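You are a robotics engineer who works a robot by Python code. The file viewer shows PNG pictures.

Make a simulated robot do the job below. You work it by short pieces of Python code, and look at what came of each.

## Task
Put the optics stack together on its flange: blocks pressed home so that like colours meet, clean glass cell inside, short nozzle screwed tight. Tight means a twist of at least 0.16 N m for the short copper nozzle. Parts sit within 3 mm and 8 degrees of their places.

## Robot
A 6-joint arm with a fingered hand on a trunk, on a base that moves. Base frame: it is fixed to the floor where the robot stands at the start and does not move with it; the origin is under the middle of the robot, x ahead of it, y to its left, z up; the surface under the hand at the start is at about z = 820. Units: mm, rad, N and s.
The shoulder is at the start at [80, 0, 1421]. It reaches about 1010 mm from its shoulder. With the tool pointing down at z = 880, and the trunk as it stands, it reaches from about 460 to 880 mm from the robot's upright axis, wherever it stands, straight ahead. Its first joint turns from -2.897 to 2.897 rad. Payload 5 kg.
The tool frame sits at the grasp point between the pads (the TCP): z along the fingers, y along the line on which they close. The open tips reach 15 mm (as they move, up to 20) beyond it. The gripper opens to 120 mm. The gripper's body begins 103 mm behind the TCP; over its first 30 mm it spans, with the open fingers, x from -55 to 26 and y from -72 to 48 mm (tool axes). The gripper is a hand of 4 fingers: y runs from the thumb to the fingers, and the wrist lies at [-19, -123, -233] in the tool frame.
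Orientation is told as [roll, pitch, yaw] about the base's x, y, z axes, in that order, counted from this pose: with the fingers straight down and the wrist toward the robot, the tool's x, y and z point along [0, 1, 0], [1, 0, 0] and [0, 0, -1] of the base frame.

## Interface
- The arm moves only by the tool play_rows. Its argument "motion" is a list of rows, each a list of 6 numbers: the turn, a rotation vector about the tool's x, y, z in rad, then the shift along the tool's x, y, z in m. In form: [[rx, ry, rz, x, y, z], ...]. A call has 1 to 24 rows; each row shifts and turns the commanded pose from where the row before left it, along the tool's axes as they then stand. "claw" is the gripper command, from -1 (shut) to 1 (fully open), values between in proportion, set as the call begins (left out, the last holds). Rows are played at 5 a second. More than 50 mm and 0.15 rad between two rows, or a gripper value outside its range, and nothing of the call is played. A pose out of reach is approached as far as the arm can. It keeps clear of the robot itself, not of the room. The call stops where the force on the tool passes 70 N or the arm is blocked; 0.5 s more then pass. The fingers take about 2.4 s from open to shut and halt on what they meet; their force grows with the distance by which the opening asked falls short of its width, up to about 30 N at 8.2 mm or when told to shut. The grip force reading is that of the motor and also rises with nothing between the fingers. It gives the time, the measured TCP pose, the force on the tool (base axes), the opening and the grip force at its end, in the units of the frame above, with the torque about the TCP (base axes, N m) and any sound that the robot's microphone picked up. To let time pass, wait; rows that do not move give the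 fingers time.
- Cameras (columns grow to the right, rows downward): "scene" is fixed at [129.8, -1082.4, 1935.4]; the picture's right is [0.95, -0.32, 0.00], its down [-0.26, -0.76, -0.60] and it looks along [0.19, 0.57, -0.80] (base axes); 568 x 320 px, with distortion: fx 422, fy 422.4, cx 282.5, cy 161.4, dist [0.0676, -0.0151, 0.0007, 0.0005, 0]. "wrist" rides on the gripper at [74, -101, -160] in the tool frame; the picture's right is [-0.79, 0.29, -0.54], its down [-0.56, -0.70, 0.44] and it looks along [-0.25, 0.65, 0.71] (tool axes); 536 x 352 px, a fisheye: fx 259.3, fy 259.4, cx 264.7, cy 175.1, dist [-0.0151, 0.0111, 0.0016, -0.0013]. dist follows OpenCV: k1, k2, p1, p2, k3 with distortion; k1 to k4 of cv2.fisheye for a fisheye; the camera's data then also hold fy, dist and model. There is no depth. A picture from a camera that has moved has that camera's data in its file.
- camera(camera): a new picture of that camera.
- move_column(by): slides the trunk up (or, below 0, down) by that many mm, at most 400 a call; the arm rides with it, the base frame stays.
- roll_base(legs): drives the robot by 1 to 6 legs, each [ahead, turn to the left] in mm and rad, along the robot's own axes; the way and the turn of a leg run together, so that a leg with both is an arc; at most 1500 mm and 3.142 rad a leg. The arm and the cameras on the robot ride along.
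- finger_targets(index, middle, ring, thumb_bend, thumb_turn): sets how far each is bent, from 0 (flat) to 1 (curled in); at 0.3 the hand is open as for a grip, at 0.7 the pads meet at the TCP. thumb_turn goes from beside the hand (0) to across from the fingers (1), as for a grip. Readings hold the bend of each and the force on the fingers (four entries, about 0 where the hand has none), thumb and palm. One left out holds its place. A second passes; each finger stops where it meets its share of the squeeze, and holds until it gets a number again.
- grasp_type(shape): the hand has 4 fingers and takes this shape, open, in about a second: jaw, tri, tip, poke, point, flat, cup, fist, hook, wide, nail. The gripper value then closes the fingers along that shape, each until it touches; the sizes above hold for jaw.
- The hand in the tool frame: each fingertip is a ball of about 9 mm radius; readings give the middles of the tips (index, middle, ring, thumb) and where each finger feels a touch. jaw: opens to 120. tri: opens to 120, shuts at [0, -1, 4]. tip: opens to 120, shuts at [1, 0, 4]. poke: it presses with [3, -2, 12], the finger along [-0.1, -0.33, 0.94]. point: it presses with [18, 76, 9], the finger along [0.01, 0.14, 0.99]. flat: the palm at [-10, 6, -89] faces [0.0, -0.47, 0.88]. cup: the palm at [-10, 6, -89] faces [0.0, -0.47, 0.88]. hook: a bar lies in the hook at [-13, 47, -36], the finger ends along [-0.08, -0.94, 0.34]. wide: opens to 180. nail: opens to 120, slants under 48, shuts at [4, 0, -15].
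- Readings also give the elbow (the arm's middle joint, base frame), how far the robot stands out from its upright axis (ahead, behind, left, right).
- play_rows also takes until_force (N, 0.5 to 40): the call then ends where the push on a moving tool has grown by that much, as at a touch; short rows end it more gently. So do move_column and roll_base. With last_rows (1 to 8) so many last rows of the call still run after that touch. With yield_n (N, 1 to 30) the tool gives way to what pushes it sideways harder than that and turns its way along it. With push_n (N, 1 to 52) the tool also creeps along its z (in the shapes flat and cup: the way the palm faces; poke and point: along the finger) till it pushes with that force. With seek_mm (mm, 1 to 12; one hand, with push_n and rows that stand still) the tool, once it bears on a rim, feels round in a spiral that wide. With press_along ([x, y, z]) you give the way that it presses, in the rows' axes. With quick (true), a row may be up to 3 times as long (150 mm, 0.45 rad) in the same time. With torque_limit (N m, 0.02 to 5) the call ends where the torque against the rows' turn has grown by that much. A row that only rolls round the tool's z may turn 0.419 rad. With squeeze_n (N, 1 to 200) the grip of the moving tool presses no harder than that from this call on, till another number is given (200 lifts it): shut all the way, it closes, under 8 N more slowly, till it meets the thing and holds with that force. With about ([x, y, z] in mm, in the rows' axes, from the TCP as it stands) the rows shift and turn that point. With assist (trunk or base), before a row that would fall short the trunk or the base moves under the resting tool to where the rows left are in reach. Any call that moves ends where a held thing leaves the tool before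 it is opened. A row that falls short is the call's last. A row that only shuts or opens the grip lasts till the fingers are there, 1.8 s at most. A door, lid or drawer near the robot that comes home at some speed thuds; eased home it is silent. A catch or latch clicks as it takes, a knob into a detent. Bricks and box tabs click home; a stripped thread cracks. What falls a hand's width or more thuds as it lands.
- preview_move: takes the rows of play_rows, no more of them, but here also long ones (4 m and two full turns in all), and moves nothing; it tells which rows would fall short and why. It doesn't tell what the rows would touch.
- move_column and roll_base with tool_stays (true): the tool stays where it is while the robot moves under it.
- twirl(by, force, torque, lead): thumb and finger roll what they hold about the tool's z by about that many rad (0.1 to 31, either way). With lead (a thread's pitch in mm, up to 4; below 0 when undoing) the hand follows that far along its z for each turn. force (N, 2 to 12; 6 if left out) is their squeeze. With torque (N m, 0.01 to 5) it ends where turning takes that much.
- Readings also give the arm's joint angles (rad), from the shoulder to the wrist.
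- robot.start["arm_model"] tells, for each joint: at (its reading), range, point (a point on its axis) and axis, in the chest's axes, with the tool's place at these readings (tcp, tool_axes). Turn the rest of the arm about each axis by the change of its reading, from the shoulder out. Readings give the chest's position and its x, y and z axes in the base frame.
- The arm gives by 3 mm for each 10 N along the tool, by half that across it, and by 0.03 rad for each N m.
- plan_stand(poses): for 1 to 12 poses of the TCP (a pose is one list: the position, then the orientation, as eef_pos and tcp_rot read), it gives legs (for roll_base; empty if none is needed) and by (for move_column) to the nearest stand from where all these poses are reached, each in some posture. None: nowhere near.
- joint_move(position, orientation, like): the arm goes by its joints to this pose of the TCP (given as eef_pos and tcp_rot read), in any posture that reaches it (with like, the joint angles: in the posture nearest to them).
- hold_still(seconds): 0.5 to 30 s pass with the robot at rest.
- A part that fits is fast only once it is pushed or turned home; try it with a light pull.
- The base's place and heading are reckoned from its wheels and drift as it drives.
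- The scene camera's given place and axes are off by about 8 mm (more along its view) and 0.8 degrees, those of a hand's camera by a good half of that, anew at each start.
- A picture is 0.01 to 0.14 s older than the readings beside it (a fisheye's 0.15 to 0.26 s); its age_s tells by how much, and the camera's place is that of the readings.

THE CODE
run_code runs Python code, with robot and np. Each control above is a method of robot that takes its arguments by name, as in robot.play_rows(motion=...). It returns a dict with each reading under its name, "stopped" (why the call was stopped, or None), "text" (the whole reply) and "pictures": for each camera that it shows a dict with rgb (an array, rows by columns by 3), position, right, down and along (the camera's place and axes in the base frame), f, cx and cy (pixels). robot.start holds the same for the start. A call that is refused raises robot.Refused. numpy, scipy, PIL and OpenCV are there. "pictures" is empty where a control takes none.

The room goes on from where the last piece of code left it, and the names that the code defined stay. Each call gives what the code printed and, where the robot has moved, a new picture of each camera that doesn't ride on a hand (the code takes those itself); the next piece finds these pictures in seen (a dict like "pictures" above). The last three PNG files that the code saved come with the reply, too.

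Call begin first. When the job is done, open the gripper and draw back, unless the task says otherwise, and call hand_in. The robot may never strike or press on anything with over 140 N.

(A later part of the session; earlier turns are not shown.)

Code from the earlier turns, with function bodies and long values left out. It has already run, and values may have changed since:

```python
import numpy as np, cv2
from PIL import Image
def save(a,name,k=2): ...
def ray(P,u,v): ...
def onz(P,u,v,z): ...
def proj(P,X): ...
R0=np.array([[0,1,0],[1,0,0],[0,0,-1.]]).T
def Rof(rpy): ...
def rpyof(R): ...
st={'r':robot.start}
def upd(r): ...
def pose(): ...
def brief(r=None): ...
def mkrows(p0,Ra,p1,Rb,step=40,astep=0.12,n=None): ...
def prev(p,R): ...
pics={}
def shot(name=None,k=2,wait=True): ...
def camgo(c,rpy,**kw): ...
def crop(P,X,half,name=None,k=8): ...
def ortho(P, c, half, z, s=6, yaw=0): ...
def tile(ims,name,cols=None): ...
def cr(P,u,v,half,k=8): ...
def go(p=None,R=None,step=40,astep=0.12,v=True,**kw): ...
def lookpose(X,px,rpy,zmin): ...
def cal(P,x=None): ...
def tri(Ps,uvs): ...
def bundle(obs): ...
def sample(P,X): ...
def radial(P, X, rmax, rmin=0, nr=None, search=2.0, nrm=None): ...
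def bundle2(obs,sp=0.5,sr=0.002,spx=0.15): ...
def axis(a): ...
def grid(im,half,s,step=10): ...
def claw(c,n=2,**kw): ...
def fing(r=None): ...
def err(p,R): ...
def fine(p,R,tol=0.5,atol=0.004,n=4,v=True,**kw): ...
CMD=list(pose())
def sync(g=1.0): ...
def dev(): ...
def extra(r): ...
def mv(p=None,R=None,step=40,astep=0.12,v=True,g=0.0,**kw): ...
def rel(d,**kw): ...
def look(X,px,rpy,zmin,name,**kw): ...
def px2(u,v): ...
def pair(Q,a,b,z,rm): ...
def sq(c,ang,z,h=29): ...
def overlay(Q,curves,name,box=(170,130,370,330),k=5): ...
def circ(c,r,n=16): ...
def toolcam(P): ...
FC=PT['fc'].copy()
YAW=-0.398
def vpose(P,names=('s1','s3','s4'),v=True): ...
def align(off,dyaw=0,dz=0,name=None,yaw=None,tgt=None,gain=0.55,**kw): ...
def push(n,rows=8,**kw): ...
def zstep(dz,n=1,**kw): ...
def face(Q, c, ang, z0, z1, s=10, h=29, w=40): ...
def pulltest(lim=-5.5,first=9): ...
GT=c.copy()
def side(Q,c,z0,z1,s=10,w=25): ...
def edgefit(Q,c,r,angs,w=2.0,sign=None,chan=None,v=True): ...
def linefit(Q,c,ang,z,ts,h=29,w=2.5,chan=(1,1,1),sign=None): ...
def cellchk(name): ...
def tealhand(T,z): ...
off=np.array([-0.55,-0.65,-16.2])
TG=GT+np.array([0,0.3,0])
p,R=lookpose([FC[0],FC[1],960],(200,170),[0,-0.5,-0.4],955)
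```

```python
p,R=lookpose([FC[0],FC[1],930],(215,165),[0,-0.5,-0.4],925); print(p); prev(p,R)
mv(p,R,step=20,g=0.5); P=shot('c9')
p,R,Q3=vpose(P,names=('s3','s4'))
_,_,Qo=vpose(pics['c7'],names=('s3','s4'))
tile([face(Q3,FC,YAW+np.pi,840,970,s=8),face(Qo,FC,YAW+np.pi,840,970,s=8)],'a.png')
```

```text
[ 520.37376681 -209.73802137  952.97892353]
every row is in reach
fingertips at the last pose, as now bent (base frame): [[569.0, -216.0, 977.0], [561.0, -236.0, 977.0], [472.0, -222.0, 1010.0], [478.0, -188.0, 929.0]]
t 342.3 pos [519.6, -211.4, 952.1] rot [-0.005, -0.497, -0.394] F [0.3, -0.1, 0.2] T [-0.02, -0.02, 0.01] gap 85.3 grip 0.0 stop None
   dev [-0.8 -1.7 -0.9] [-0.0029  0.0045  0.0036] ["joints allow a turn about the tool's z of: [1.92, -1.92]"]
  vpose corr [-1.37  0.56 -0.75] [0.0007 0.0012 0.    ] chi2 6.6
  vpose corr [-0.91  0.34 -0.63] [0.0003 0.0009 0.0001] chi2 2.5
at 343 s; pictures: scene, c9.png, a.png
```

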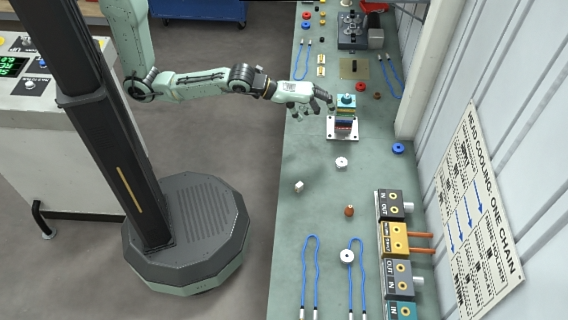

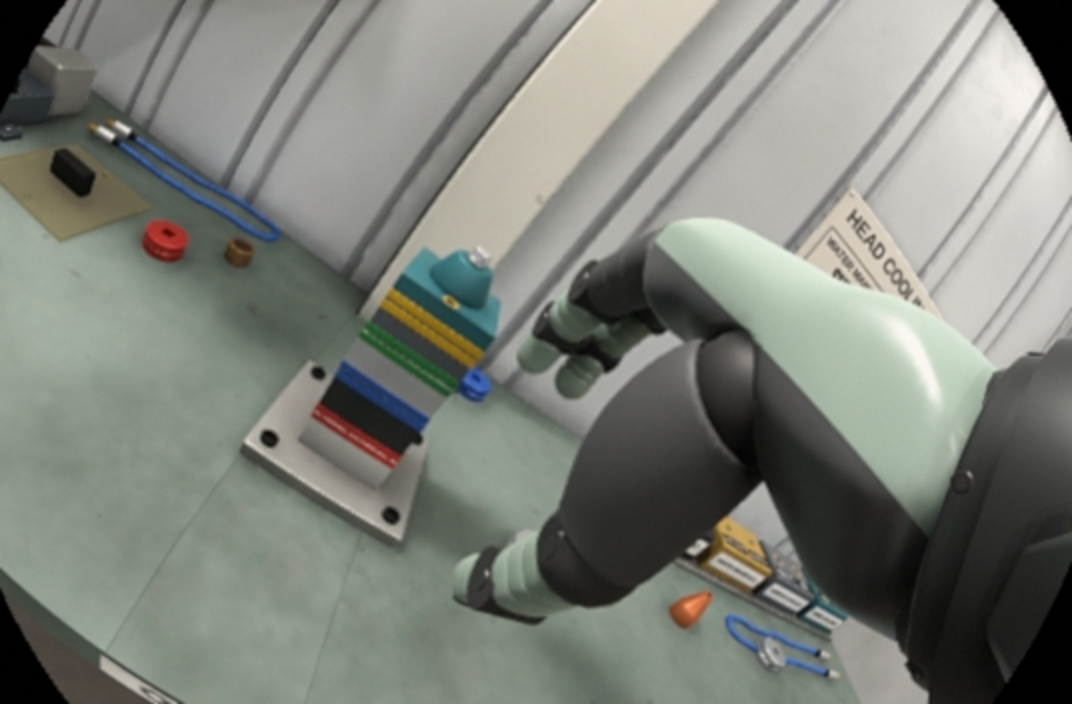

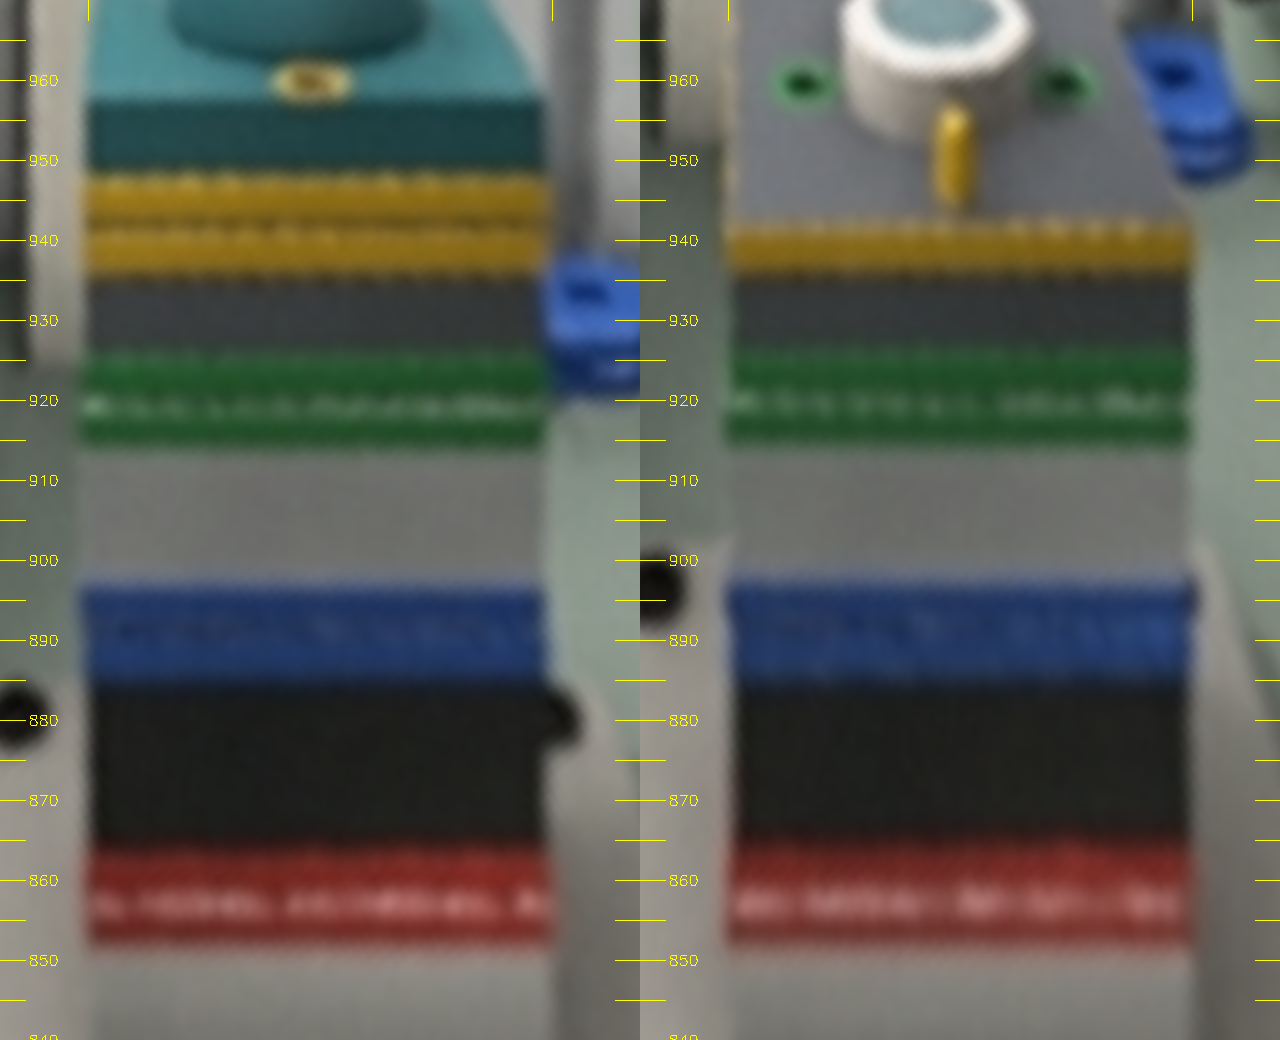

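```python
mv([520,-230,1015],[0,-0.2,-0.4],step=20)
mv([FC[0],FC[1],1020],[0,0,YAW],step=25,g=0.5)
off=np.array([-0.3,0,-16.2])
rel([0,0,-30],step=10)
align(off,tgt=TG,gain=0.6,dz=-20); align(off,tgt=TG,gain=0.4); 
p,R,Q=vpose(shot()); CMD[0],CMD[1]=p,R
rel([0,0,958.5-p[2]],step=4,until_force=4)
claw(-1,9,squeeze_n=28); brief(); fing(); print(extra(st['r']))
push(8,6); push(15,6); push(22,6)
```

```text
t 344.1 pos [520.0, -232.0, 1015.6] rot [0.003, -0.201, -0.4] F [-0.3, 0.2, 0.6] T [0.03, 0.03, 0.01] gap 85.3 grip 0.0 stop None
   dev [ 0.  -2.   0.6] [ 0.0023 -0.0021  0.0006] ["joints allow a turn about the tool's z of: [1.396, -1.222]"]
t 345.5 pos [636.0, -200.7, 1021.2] rot [0.0, 0.008, -0.405] F [0.3, 0.0, 0.4] T [-0.02, 0.02, -0.02] gap 85.3 grip 0.1 stop None
   dev [2.1 0.1 1.2] [ 0.0031  0.0074 -0.007 ] ["joints allow a turn about the tool's z of: [1.222, -1.396]"]
t 346.5 pos [635.1, -201.2, 993.4] rot [-0.001, 0.003, -0.406] F [0.9, -0.3, 1.0] T [0.01, 0.01, -0.03] gap 85.3 grip 0.0 stop None
   dev [ 0.2 -0.5  2.8] [-0.0013 -0.0005 -0.0045] ["joints allow a turn about the tool's z of: [1.396, -1.571]"]
  vpose corr [0.17 1.24 0.07] [ 0.0012 -0.0002 -0.0001] chi2 3.2
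  part at [ 634.7 -199.7  977.4] err [-0.81 -0.74] ang [-0.0015 -0.003   0.0081] F [-0.13, 0.05, 0.09]
  vpose corr [0.3  0.19 0.21] [ 0.0002 -0.0003 -0.001 ] chi2 1.3
  part at [ 632.1 -203.4  955.6] err [1.85 2.96] ang [0.0013 0.004  0.    ] F [-0.05, 0.03, 0.04]
  vpose corr [ 0.11 -0.03  0.69] [-0.0002  0.0003  0.0003] chi2 2.5
t 350.8 pos [635.1, -200.9, 959.1] rot [0.0, -0.002, -0.396] F [-0.8, 0.2, -0.2] T [0.01, 0.01, 0.0] gap 85.3 grip 0.0 stop None
   dev [0.9 0.3 0.6] [0.001  0.0015 0.0007] ["joints allow a turn about the tool's z of: [1.396, -1.745]"]
t 354.2 pos [635.2, -200.9, 959.2] rot [0.0, -0.002, -0.396] F [0.0, 0.5, -0.2] T [0.0, 0.05, 0.03] gap 48.7 grip 28.7 stop None
gap 48.7 grip 28.7 bend [0.54, 0.54, 1.0, 0.55, 1.0] ff [13.3, 13.2, 0.1, 0.0, 26.7, 0.1] tips [[11.6, 34.2, 4.3], [-10.8, 34.5, 4.9], [-32.7, -6.1, -77.4], [-0.6, -36.9, 3.3]] [('touch', [[11.0, 28.2, 3.5], [-10.3, 28.4, 4.7], None, [-0.2, -29.8, 3.2]])]
['mean force: [0.11, 0.08, -0.01]', 'touch: [[11.0, 28.2, 3.5], [-10.3, 28.4, 4.7], -, [-0.2, -29.8, 3.2]]', "joints allow a turn about the tool's z of: [1.396, -1.745]"]
t 355.6 pos [636.2, -202.4, 957.1] rot [0.0, -0.002, -0.396] F [-1.4, 1.3, 8.6] T [0.0, 0.01, 0.02] gap 48.7 grip 28.1 stop None
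   ['mean force: [-0.95, 0.56, 6.78]', 'touch: [[10.7, 26.8, 3.9], [-11.3, 26.8, 4.2], -, [0.0, -30.7, 2.9]]']
t 357.0 pos [636.3, -202.4, 956.6] rot [0.003, -0.008, -0.395] F [-0.8, -0.1, 15.3] T [0.0, 0.04, 0.06] gap 48.8 grip 27.9 stop None
   ['mean force: [-0.82, 0.7, 13.53]', 'touch: [[10.7, 27.2, 4.2], [-10.2, 27.3, 4.3], -, [0.4, -31.3, 2.7]]']
t 358.4 pos [635.9, -201.1, 956.1] rot [0.003, -0.015, -0.395] F [-1.9, 1.0, 21.1] T [0.0, 0.0, 0.03] gap 49.3 grip 28.1 stop None
   ['mean force: [-1.6, 0.82, 19.68]', 'touch: [[10.9, 26.3, 3.7], [-11.5, 26.6, 3.6], -, [0.1, -31.4, 3.4]]']
at 358 s; pictures: scene
```

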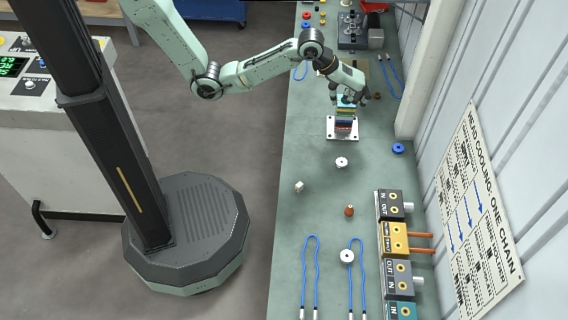

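```python
z0=None
for i in range(24):
    r=zstep(1.5 if i<10 else 1.0)
    if z0 is None and r['mean force'][2]<0: z0=r['eef_pos'][2]
    if r['mean force'][2]<-9.7 or (z0 and r['eef_pos'][2]>z0+3.5) or 'heard' in r['text']: break
P=shot('k7'); brief(); print(extra(st['r']))
p,R,Q=vpose(P); print(p)
tile([face(Q,FC,YAW+np.pi,840,970,s=8)],'a.png')
```

```text
z [636.6, -201.8, 955.5] F [-0.94, 1.05, 18.33] None []
z [636.4, -202.0, 955.6] F [-0.2, 2.82, 16.51] None []
z [636.5, -201.8, 955.7] F [0.2, 0.71, 14.3] None []
z [636.5, -201.6, 955.9] F [-0.5, -1.36, 11.49] None []
z [636.3, -201.6, 956.0] F [2.23, -0.98, 9.86] None []
z [635.8, -200.6, 956.9] F [1.5, 0.01, 6.62] None []
z [635.5, -200.7, 957.1] F [3.66, 0.95, 4.19] None []
z [635.3, -200.8, 957.3] F [4.08, 0.93, 2.56] None []
z [635.8, -201.8, 956.7] F [4.65, -0.26, 0.25] None []
z [636.0, -201.8, 956.8] F [2.88, -0.33, 0.36] None []
z [636.0, -201.8, 957.0] F [2.94, -0.14, 0.35] None []
z [635.6, -201.7, 957.1] F [3.86, -0.46, 0.16] None []
z [635.8, -201.5, 957.2] F [2.97, -0.51, -1.32] None []
z [635.4, -200.3, 957.9] F [2.6, -0.44, -3.21] None []
z [634.9, -199.9, 962.5] F [1.67, -0.33, -2.17] None ['heard: pop']
t 369.6 pos [634.9, -199.9, 962.3] rot [0.002, 0.0, -0.394] F [2.8, 0.5, -0.1] T [0.0, -0.02, -0.04] gap 48.1 grip 27.8 stop None
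['mean force: [1.74, -0.2, -1.31]', 'touch: [[10.2, 26.7, 4.1], [-12.0, 26.8, 4.2], -, [-1.3, -31.0, 2.8]]']
  vpose corr [-0.4   0.5  -0.28] [0.0003 0.0006 0.0002] chi2 1.3
[ 634.49907203 -199.4008107   962.02098253]
at 370 s; pictures: scene, k7.png, a.png
```

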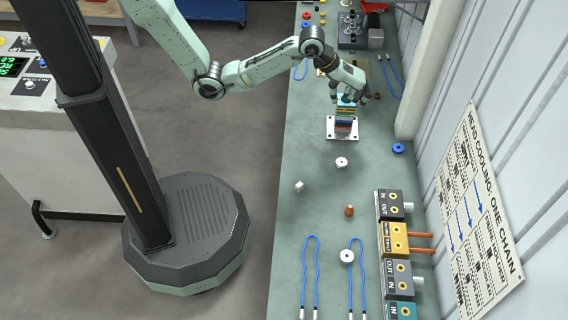

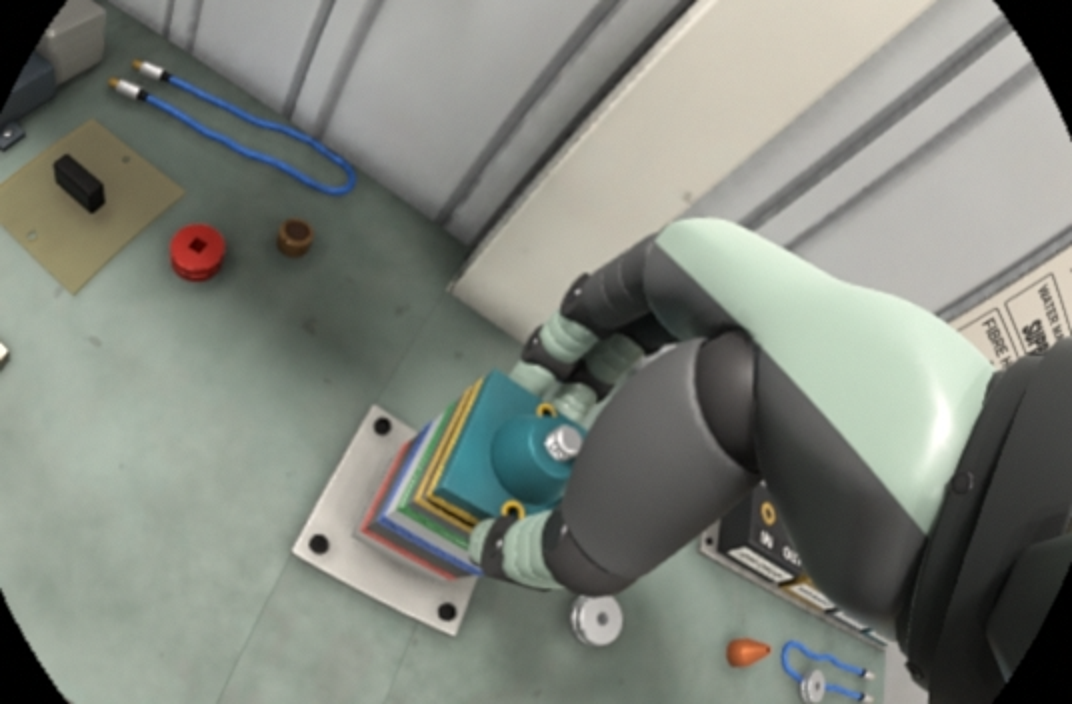

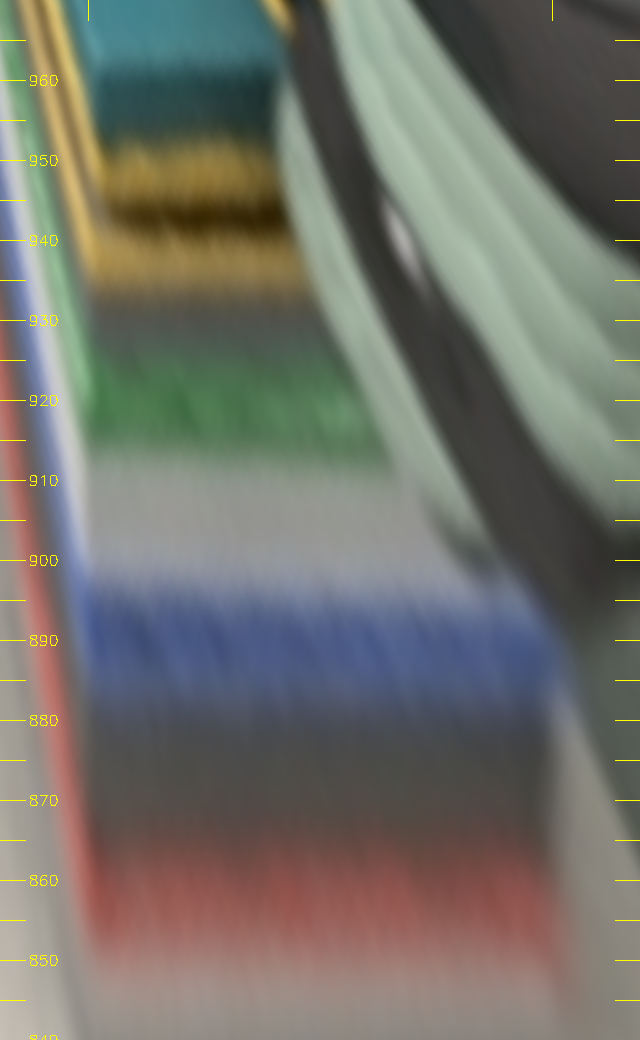

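```python
sync()
rel([0,0,12],step=2,until_force=4); rel([0,0,25],step=8); fing()
mv([GT[0]+10,GT[1]-68,1000],[0,0,YAW],step=15,g=0.5)
P=shot('k8'); p,R,Q=vpose(P,names=('s3','s4'))
edgefit(Q,np.array([*GT[:2],951.5]),9.1,np.radians(np.arange(0,360,10)),sign=1)
cc=tealhand(toolcam(P),-1.0)
Image.fromarray(grid(ortho(Q,GT,35,951.5,9),35,9,100)).save('a.png')
```

```text
t 371.3 pos [634.7, -200.3, 975.2] rot [0.0, 0.001, -0.395] F [-0.2, -0.1, -1.7] T [0.01, 0.0, 0.03] gap 47.6 grip 27.9 stop None
   dev [-0.2 -0.4  0.9] [-0.0015  0.0017 -0.001 ] ['touch: [[10.7, 26.7, 3.9], [-11.9, 27.1, 3.8], -, [-1.6, -30.4, 2.9]]', "joints allow a turn about the tool's z of: [1.396, -1.745]"]
t 372.5 pos [635.0, -201.7, 1000.1] rot [0.0, 0.001, -0.395] F [0.6, -0.2, -0.5] T [0.0, 0.02, -0.02] gap 47.6 grip 28.1 stop None
   dev [ 0.1 -1.8  0.8] [-0.0015  0.0017 -0.001 ] ['touch: [[11.1, 26.6, 4.2], [-10.9, 27.1, 4.0], -, [-0.8, -31.4, 2.7]]', "joints allow a turn about the tool's z of: [1.222, -1.571]"]
gap 47.6 grip 28.1 bend [0.54, 0.54, 1.0, 0.55, 1.0] ff [12.8, 14.1, 0.1, 0.0, 27.2, 0.1] tips [[11.1, 33.3, 4.0], [-11.5, 32.9, 4.0], [-33.6, -4.8, -77.6], [-0.8, -38.2, 3.7]] [('touch', [[11.1, 26.6, 4.2], [-10.9, 27.1, 4.0], None, [-0.8, -31.4, 2.7]])]
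t 374.0 pos [645.6, -268.6, 998.4] rot [-0.006, -0.002, -0.401] F [-0.4, 0.1, -2.0] T [0.01, -0.02, 0.01] gap 47.6 grip 27.8 stop None
   dev [ 1.7  0.2 -1.6] [-0.0063  0.0005 -0.003 ] ['touch: [[10.8, 26.0, 3.4], [-10.9, 27.0, 3.8], -, [-0.5, -30.9, 2.9]]', "joints allow a turn about the tool's z of: [1.571, -1.745]"]
  vpose corr [-0.52  0.09 -0.06] [ 0.0001  0.0005 -0.    ] chi2 0.6
  circle [ 633.74 -201.21    9.1 ] rms 0.17
  circle [-25.08  -0.97   5.08] rms 0.04
  circle [23.68 -0.74  4.73] rms 0.18
z -1.0 c [-0.7  -0.85 -1.  ] L 48.76 ang 0.0048
at 374 s; pictures: scene, k8.png, a.png
```

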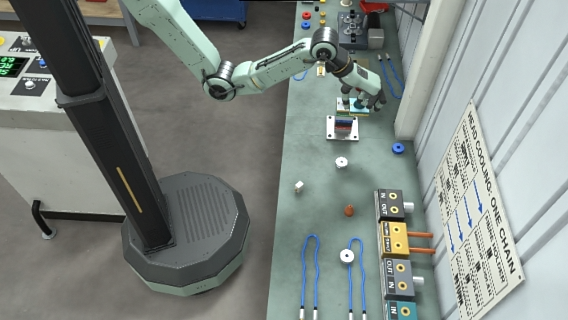

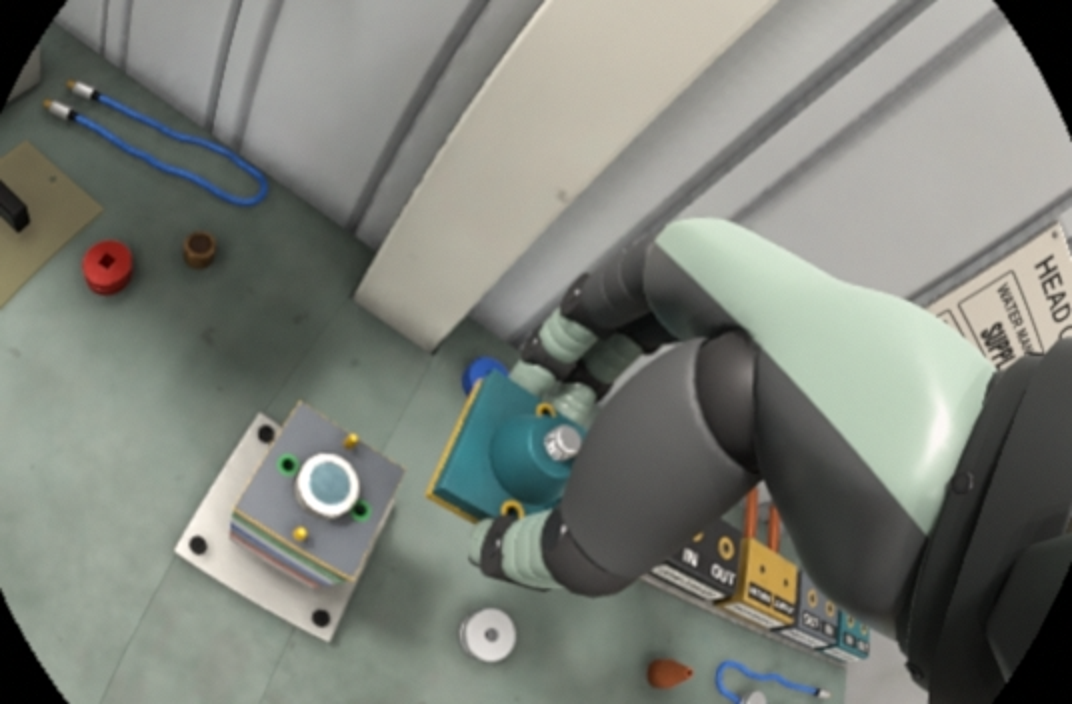

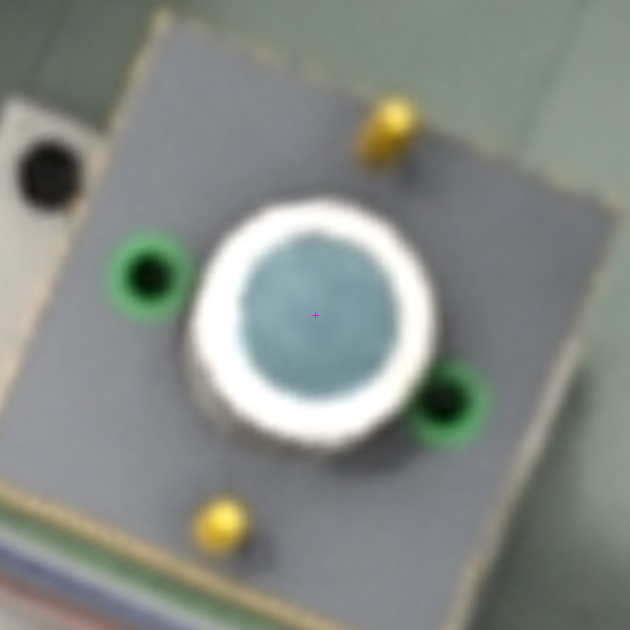

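```python
PK=np.array([562,-52.])
mv([560,-200,1005],[0,0,YAW],step=20)
mv([PK[0],PK[1],1000],step=25,g=0.5)
mv([PK[0],PK[1],845],step=20,g=0.5)
rel([0,0,-15],step=1.5,until_force=3); fing()
claw(0.3,5); print(extra(st['r'])); sync(); zTeal=pose()[0][2]; PKp=pose()[0].copy()
rel([0,0,40],step=10)
P=shot('k9'); Q=cal(P)
A=radial(Q,np.array([*PKp[:2],832.5])-24.2*np.array([np.cos(YAW),np.sin(YAW),0]),5,search=3); print(A+24.2*np.array([np.cos(YAW),np.sin(YAW),0]),PKp)
```

```text
t 376.1 pos [557.5, -200.7, 1007.6] rot [0.002, -0.003, -0.404] F [-0.9, 0.6, -1.5] T [0.01, -0.03, 0.01] gap 48.2 grip 27.7 stop None
   dev [-2.5 -0.7  2.6] [ 0.0007 -0.0035 -0.006 ] ['touch: [[11.3, 27.3, 3.8], [-10.6, 26.4, 3.8], -, [0.6, -31.7, 3.3]]', "joints allow a turn about the tool's z of: [1.047, -1.222]"]
t 377.8 pos [561.3, -50.2, 1002.1] rot [0.0, -0.001, -0.404] F [0.0, 0.0, -1.4] T [-0.02, -0.02, 0.01] gap 48.2 grip 28.0 stop None
   dev [-0.7  1.8  2.1] [-0.0004 -0.0009 -0.006 ] ['touch: [[11.2, 27.5, 4.0], [-11.0, 26.5, 3.8], -, [-0.5, -31.5, 3.9]]', "joints allow a turn about the tool's z of: [0.698, -1.396]"]
t 379.9 pos [560.3, -52.2, 845.7] rot [0.0, 0.0, -0.402] F [-0.1, -0.4, -1.2] T [0.02, -0.02, 0.01] gap 48.2 grip 28.0 stop None
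   dev [-1.7 -0.2  0.7] [ 0.0002  0.0005 -0.001 ] ['touch: [[10.2, 26.6, 4.5], [-11.0, 26.7, 3.6], -, [0.1, -31.6, 3.0]]', "joints allow a turn about the tool's z of: [1.396, -2.094]"]
t 382.3 pos [561.4, -53.1, 834.8] rot [0.002, 0.0, -0.402] F [0.1, -0.7, 0.5] T [0.03, 0.0, -0.01] gap 48.2 grip 28.0 stop stopped in row 9: the force on the tool changed by as much as was asked; the commanded pose now lies on the row's line, as far along as the tool got
   dev [ 0.2 -1.   4.4] [ 0.0019 -0.0006 -0.0005] ['touch: [[9.9, 27.7, 5.3], [-9.9, 26.8, 4.6], -, [0.8, -31.5, 4.2]]', "joints allow a turn about the tool's z of: [1.396, -2.269]", "stopped in row 9: the force on the tool changed by as much as was asked; the commanded pose now lies on the row's line, as far along as the tool got"]
gap 48.2 grip 28.0 bend [0.54, 0.55, 1.0, 0.55, 1.0] ff [13.1, 13.7, 0.0, 0.1, 28.1, 0.0] tips [[11.1, 33.3, 4.0], [-11.5, 32.9, 4.0], [-33.6, -4.8, -77.6], [-0.5, -37.7, 2.9]] [('touch', [[9.9, 27.7, 5.3], [-9.9, 26.8, 4.6], None, [0.8, -31.5, 4.2]])]
['mean force: [0.05, 0.03, 0.67]', 'touch: [-, [-16.8, 47.5, 15.6], -, -]', "joints allow a turn about the tool's z of: [1.396, -2.269]"]
t 385.9 pos [561.1, -53.5, 874.6] rot [0.002, 0.0, -0.402] F [-0.3, -0.1, 0.5] T [0.0, -0.02, -0.01] gap 77.0 grip 0.0 stop None
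   dev [-0.5 -0.3 -0.3] [0.0026 0.0011 0.    ] ["joints allow a turn about the tool's z of: [1.222, -1.92]"]
[558.58611145 -52.61762543 832.5       ] [561.6 -53.2 834.9]
at 386 s; pictures: scene, k9.png
```

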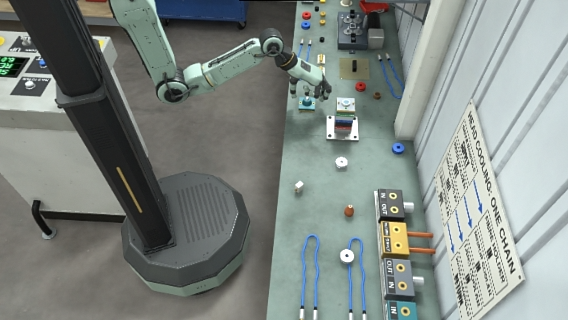

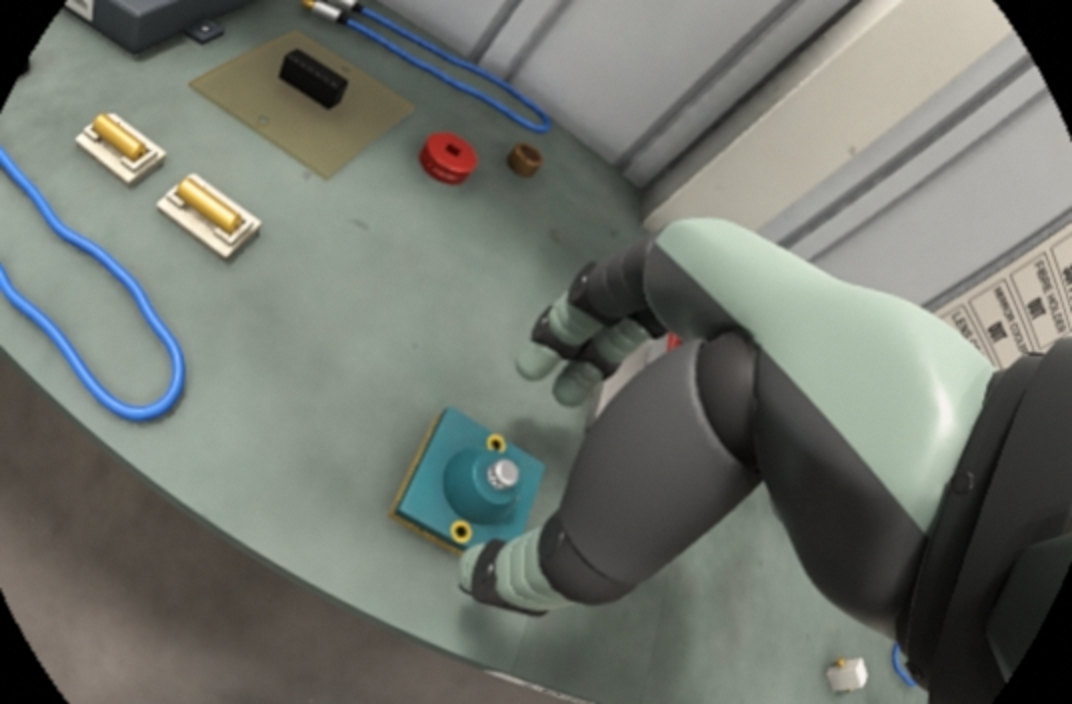

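```python
claw(0.5,3)
mv([PK[0],PK[1],990],step=25)
mv([FC[0],FC[1],990],[0,0,YAW],step=25,g=0.5)
off=np.array([-0.3,0,0]); 
align(off,tgt=TG,gain=0.6,dz=-30); align(off,tgt=TG,gain=0.5,dz=-20)
p,R,Q=vpose(shot()); CMD[0],CMD[1]=p,R
rel([0,0,909-p[2]],step=6,until_force=3); fing()
claw(-1,9,squeeze_n=25); brief(); fing(); print(extra(st['r']))
def zstep2(dz,lat=0.15,n=1):
    # small step up, giving way to side force
    F=np.array(st['r'].get('mean force',st['r']['contact_force'])); d=np.array([*np.clip(lat*F[:2],-0.6,0.6),dz]); dl=pose()[1].T@d/1000/n
    r=upd(robot.play_rows(motion=[[0,0,0,*map(float,dl)]]*n+[[0]*6]*3))
    print('z',r['eef_pos'],'F',r.get('mean force',r['contact_force']),'T',r['torque'],r['stopped'],[e for e in extra(r) if 'heard' in e]); return r
P=shot('m1')
```

```text
t 389.0 pos [559.2, -52.3, 991.7] rot [0.002, -0.002, -0.402] F [0.2, 0.0, -0.8] T [0.05, 0.05, -0.01] gap 88.2 grip 0.1 stop None
   dev [-2.8 -0.3  1.7] [ 0.0018 -0.0008  0.    ] ["joints allow a turn about the tool's z of: [0.698, -1.396]"]
t 391.0 pos [632.5, -200.3, 988.6] rot [0.006, 0.007, -0.393] F [-0.6, 0.8, -0.4] T [0.03, 0.0, 0.0] gap 88.2 grip 0.2 stop None
   dev [-1.4  0.5 -1.4] [0.0082 0.0041 0.005 ] ["joints allow a turn about the tool's z of: [1.396, -1.571]"]
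  vpose corr [-0.42  0.35  0.07] [ 0.0003  0.0004 -0.0013] chi2 2.4
  part at [ 631.9 -199.7  988.6] err [ 2.04 -0.72] ang [-0.0076 -0.0049 -0.0037] F [0.07, -0.29, 0.02]
  vpose corr [-0.42  0.17 -0.05] [ 0.0002  0.0003 -0.0009] chi2 1.2
  part at [ 635.5 -200.4  958.6] err [-1.56 -0.05] ang [ 0.0041  0.0022 -0.0041] F [0.08, -0.15, -0.25]
  vpose corr [-0.31  0.07 -0.19] [-0.001   0.0015  0.0034] chi2 15.4
t 397.3 pos [635.5, -202.6, 908.5] rot [-0.003, -0.004, -0.401] F [0.0, -0.9, 0.1] T [0.04, -0.01, 0.01] gap 88.2 grip 0.0 stop None
   dev [ 2.1 -1.5 -0.5] [ 0.001  -0.0015 -0.0034] ["joints allow a turn about the tool's z of: [1.745, -2.443]"]
gap 88.2 grip 0.0 bend [0.4, 0.4, 0.95, 0.41, 0.99] ff [0.0, 0.0, 0.0, 0.0, 0.0, 0.0] tips [[10.5, 54.3, 4.9], [-10.9, 54.7, 4.6], [-32.9, -7.9, -66.0], [-1.1, -54.7, 3.0]] []
t 400.8 pos [635.1, -202.0, 908.0] rot [-0.005, -0.002, -0.403] F [-0.5, -0.9, -0.1] T [0.0, 0.02, -0.04] gap 49.8 grip 24.8 stop None
gap 49.8 grip 24.8 bend [0.54, 0.54, 1.0, 0.55, 1.0] ff [11.5, 11.8, 0.1, 0.0, 23.1, 0.0] tips [[10.0, 33.4, 4.2], [-11.1, 32.7, 4.8], [-33.0, -4.8, -77.7], [0.0, -37.6, 3.2]] [('touch', [[12.0, 26.4, 4.7], [-10.7, 27.0, 4.4], None, [-1.1, -31.1, 3.7]])]
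['mean force: [0.19, -0.12, 0.08]', 'touch: [[12.0, 26.4, 4.7], [-10.7, 27.0, 4.4], -, [-1.1, -31.1, 3.7]]', "joints allow a turn about the tool's z of: [1.745, -2.443]"]
at 401 s; pictures: scene, m1.png
```

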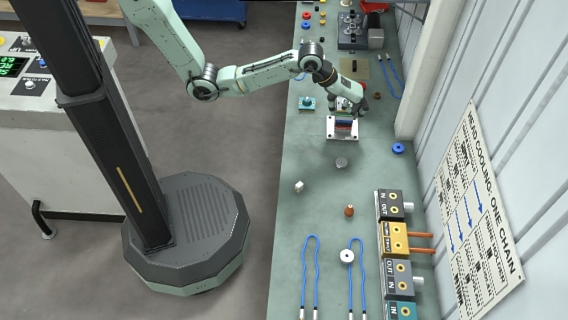

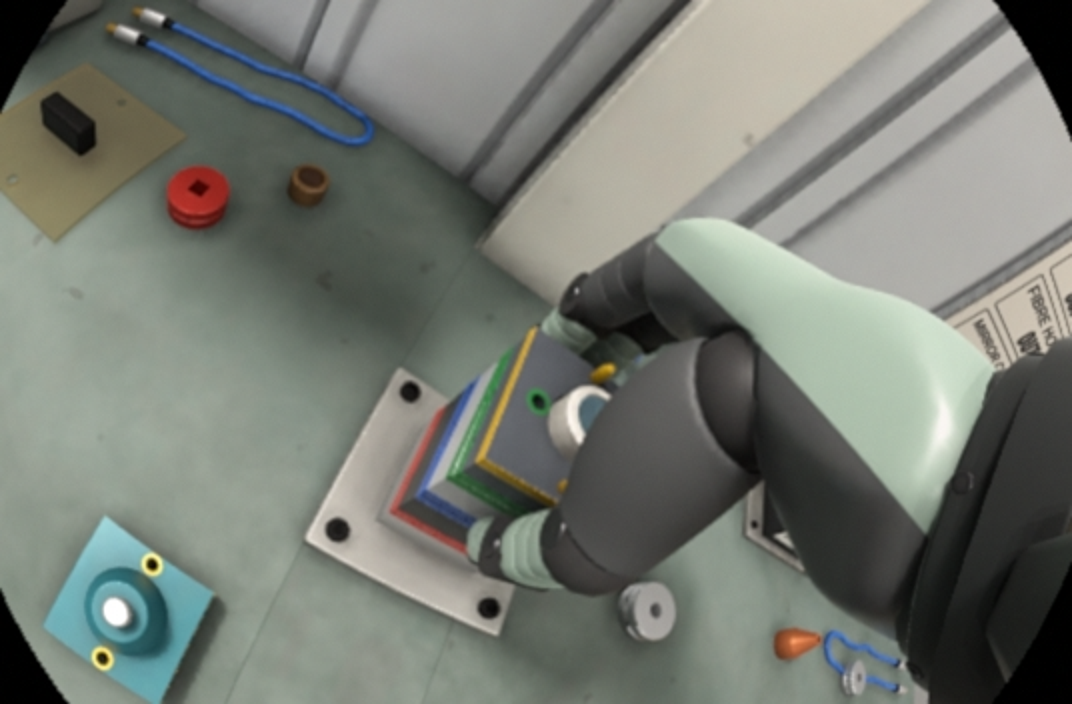

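```python
z0=pose()[0][2]
for i in range(16):
    r=zstep2(0.8,lat=0.25)
    if r['mean force'][2]<-8.5 or r['eef_pos'][2]>z0+4 or 'heard' in r['text']: break
P=shot('m2'); brief(); print(extra(st['r']))
tile([cr(pics[k],235,240,55,7) for k in('m1','m2')],'a.png')
```

```text
z [635.0, -201.9, 908.2] F [0.48, -1.57, -1.46] T [-0.03, 0.01, -0.03] None []
z [634.9, -202.0, 908.3] F [-0.6, 0.39, -3.62] T [0.0, 0.01, 0.0] None []
z [635.2, -201.4, 909.2] F [-0.07, 0.33, -6.24] T [0.01, 0.01, -0.03] None []
z [634.4, -202.2, 909.9] F [-0.05, 0.01, -6.31] T [-0.04, -0.04, -0.01] None []
z [634.3, -202.2, 909.8] F [0.5, -0.52, -6.4] T [0.0, -0.08, 0.0] None []
z [635.3, -202.0, 909.9] F [-0.17, -0.51, -6.77] T [-0.04, 0.01, 0.03] None []
z [634.6, -202.5, 910.9] F [-0.49, -0.32, -7.05] T [-0.03, 0.02, 0.02] None []
z [635.2, -201.8, 910.9] F [-0.95, 0.35, -7.37] T [0.0, 0.03, 0.04] None []
z [635.3, -201.4, 913.1] F [0.26, -0.01, -7.26] T [-0.03, -0.05, 0.02] None []
t 410.0 pos [635.2, -201.3, 913.0] rot [-0.004, -0.001, -0.402] F [-0.9, 0.0, -6.5] T [0.01, -0.02, -0.01] gap 47.2 grip 25.0 stop None
['mean force: [0.42, 0.15, -6.67]', 'touch: [[11.6, 27.6, 4.7], [-11.1, 26.9, 5.0], -, [0.2, -30.6, 2.5]]']
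at 410 s; pictures: scene, m2.png, a.png
```

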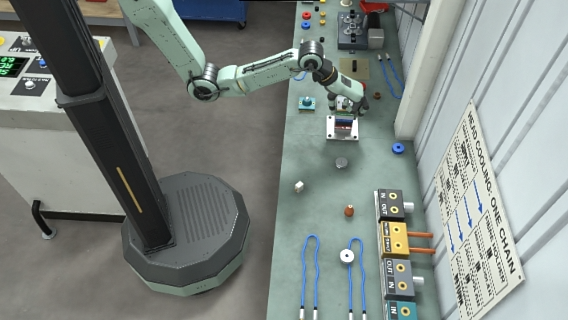

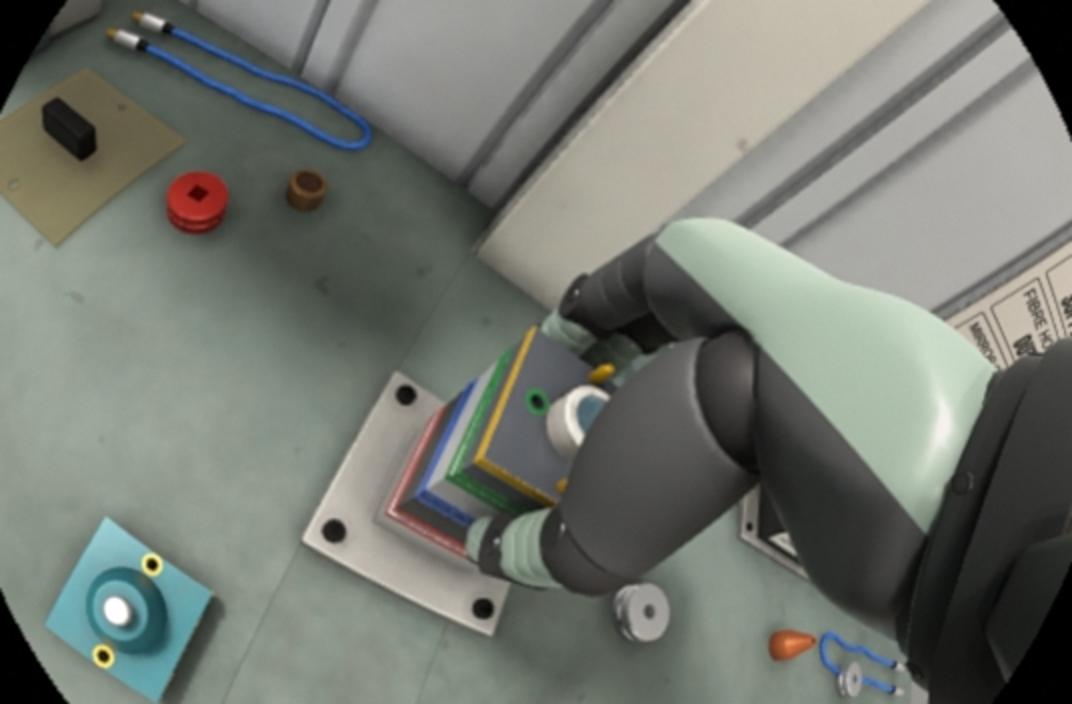

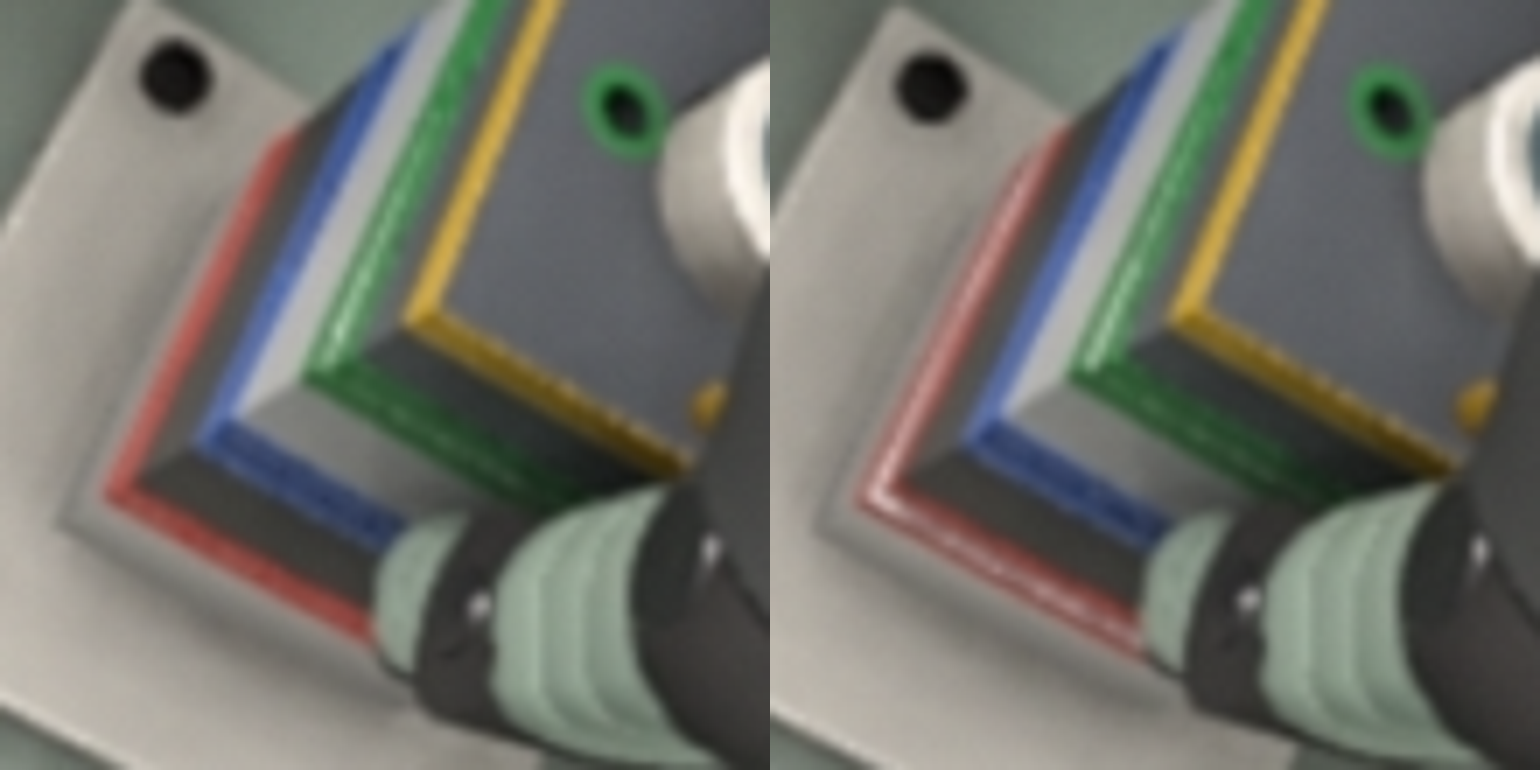

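```python
sync()
r=upd(robot.play_rows(motion=[[0,0,0,0,0,0.001]]*12,until_force=6)); brief(); print(extra(r))
push(6,5); push(10,5); push(14,5)
```

```text
t 413.0 pos [634.4, -201.1, 908.4] rot [-0.004, -0.005, -0.402] F [0.6, 1.9, 0.1] T [0.0, -0.02, -0.02] gap 47.4 grip 24.8 stop stopped in row 12: the force on the tool changed by as much as was asked; the commanded pose now lies on the row's line, as far along as the tool got
['touch: [[11.2, 27.4, 4.6], [-11.1, 27.8, 4.9], -, [0.0, -31.0, 3.2]]', "joints allow a turn about the tool's z of: [1.745, -2.443]", "stopped in row 12: the force on the tool changed by as much as was asked; the commanded pose now lies on the row's line, as far along as the tool got"]
t 414.2 pos [634.5, -201.3, 908.1] rot [-0.001, -0.006, -0.399] F [0.0, 3.1, 6.2] T [-0.02, 0.0, -0.01] gap 47.4 grip 24.8 stop None
   ['mean force: [-0.26, 2.44, 4.44]', 'touch: [[10.8, 27.3, 5.3], [-10.7, 27.6, 5.2], -, [0.1, -31.1, 3.1]]']
t 415.4 pos [634.4, -201.7, 907.8] rot [-0.003, -0.004, -0.399] F [-1.6, 3.3, 10.2] T [0.02, 0.0, 0.01] gap 47.5 grip 25.2 stop None
   ['mean force: [-0.39, 2.61, 8.67]', 'touch: [[11.6, 27.5, 5.0], [-10.8, 26.9, 5.1], -, [0.3, -30.9, 2.7]]']
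t 416.6 pos [634.6, -201.7, 907.4] rot [-0.002, -0.006, -0.4] F [-0.7, 3.5, 13.6] T [0.03, 0.05, -0.01] gap 47.6 grip 25.3 stop None
   ['mean force: [-0.32, 2.84, 13.01]', 'touch: [[10.8, 26.6, 4.5], [-10.7, 27.3, 4.0], -, [-0.2, -31.5, 3.1]]']
at 417 s; pictures: scene
```

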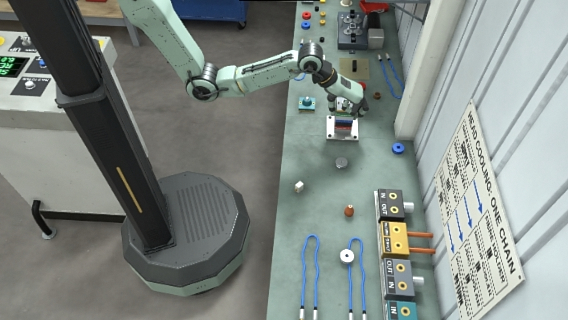

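```python
for i in range(22):
    r=zstep2(1.5,lat=0.25)
    if r['eef_pos'][2]>920 or r['mean force'][2]<-10 or 'heard' in r['text']: break
P=shot('m3'); p,R,Q=vpose(P); print(p)
tile([cr(pics[k],235,240,55,7) for k in('m1','m3')],'a.png')
```

```text
z [634.5, -201.6, 907.5] F [0.31, 0.53, 11.02] T [-0.01, -0.01, 0.0] None []
z [634.6, -201.6, 907.6] F [-1.13, 0.59, 9.18] T [0.02, 0.02, -0.03] None []
z [634.6, -201.2, 907.7] F [0.18, -0.94, 7.21] T [-0.03, -0.06, -0.02] None []
z [634.6, -201.2, 907.8] F [-0.03, 0.13, 3.99] T [-0.05, -0.04, -0.03] None []
z [634.5, -201.3, 908.1] F [-0.14, -0.15, 1.07] T [0.0, -0.07, -0.01] None []
z [634.5, -201.4, 908.1] F [0.74, 1.94, 0.39] T [0.0, -0.07, -0.03] None []
z [634.2, -201.3, 908.3] F [1.99, 0.59, -1.54] T [-0.06, -0.07, -0.05] None []
z [635.8, -202.2, 908.4] F [0.74, 0.32, -4.03] T [-0.03, -0.04, -0.03] None []
z [634.4, -202.8, 909.4] F [0.21, 0.05, -6.47] T [-0.01, -0.03, -0.03] None []
z [635.2, -202.9, 911.6] F [0.49, -0.49, -6.84] T [0.02, -0.01, 0.02] None []
z [635.4, -202.3, 912.0] F [-0.18, 0.06, -6.84] T [-0.01, -0.04, 0.0] None []
z [636.7, -201.2, 913.8] F [-0.7, 0.43, -7.06] T [0.01, 0.06, -0.04] None []
z [636.6, -202.3, 916.6] F [0.05, 0.16, -6.67] T [-0.03, 0.02, 0.01] None []
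z [635.2, -202.5, 918.3] F [0.01, -0.02, -6.57] T [0.01, -0.02, 0.02] None []
z [634.0, -202.3, 917.8] F [-0.19, 0.14, -7.01] T [-0.01, -0.01, 0.03] None []
z [635.5, -202.3, 923.0] F [-0.11, -0.07, -6.99] T [0.01, -0.02, -0.01] None []
  vpose corr [-0.22  0.22 -0.83] [ 0.0002  0.0001 -0.0005] chi2 1.9
[ 635.17780764 -202.07640434  921.96967437]
at 432 s; pictures: scene, m3.png, a.png
```

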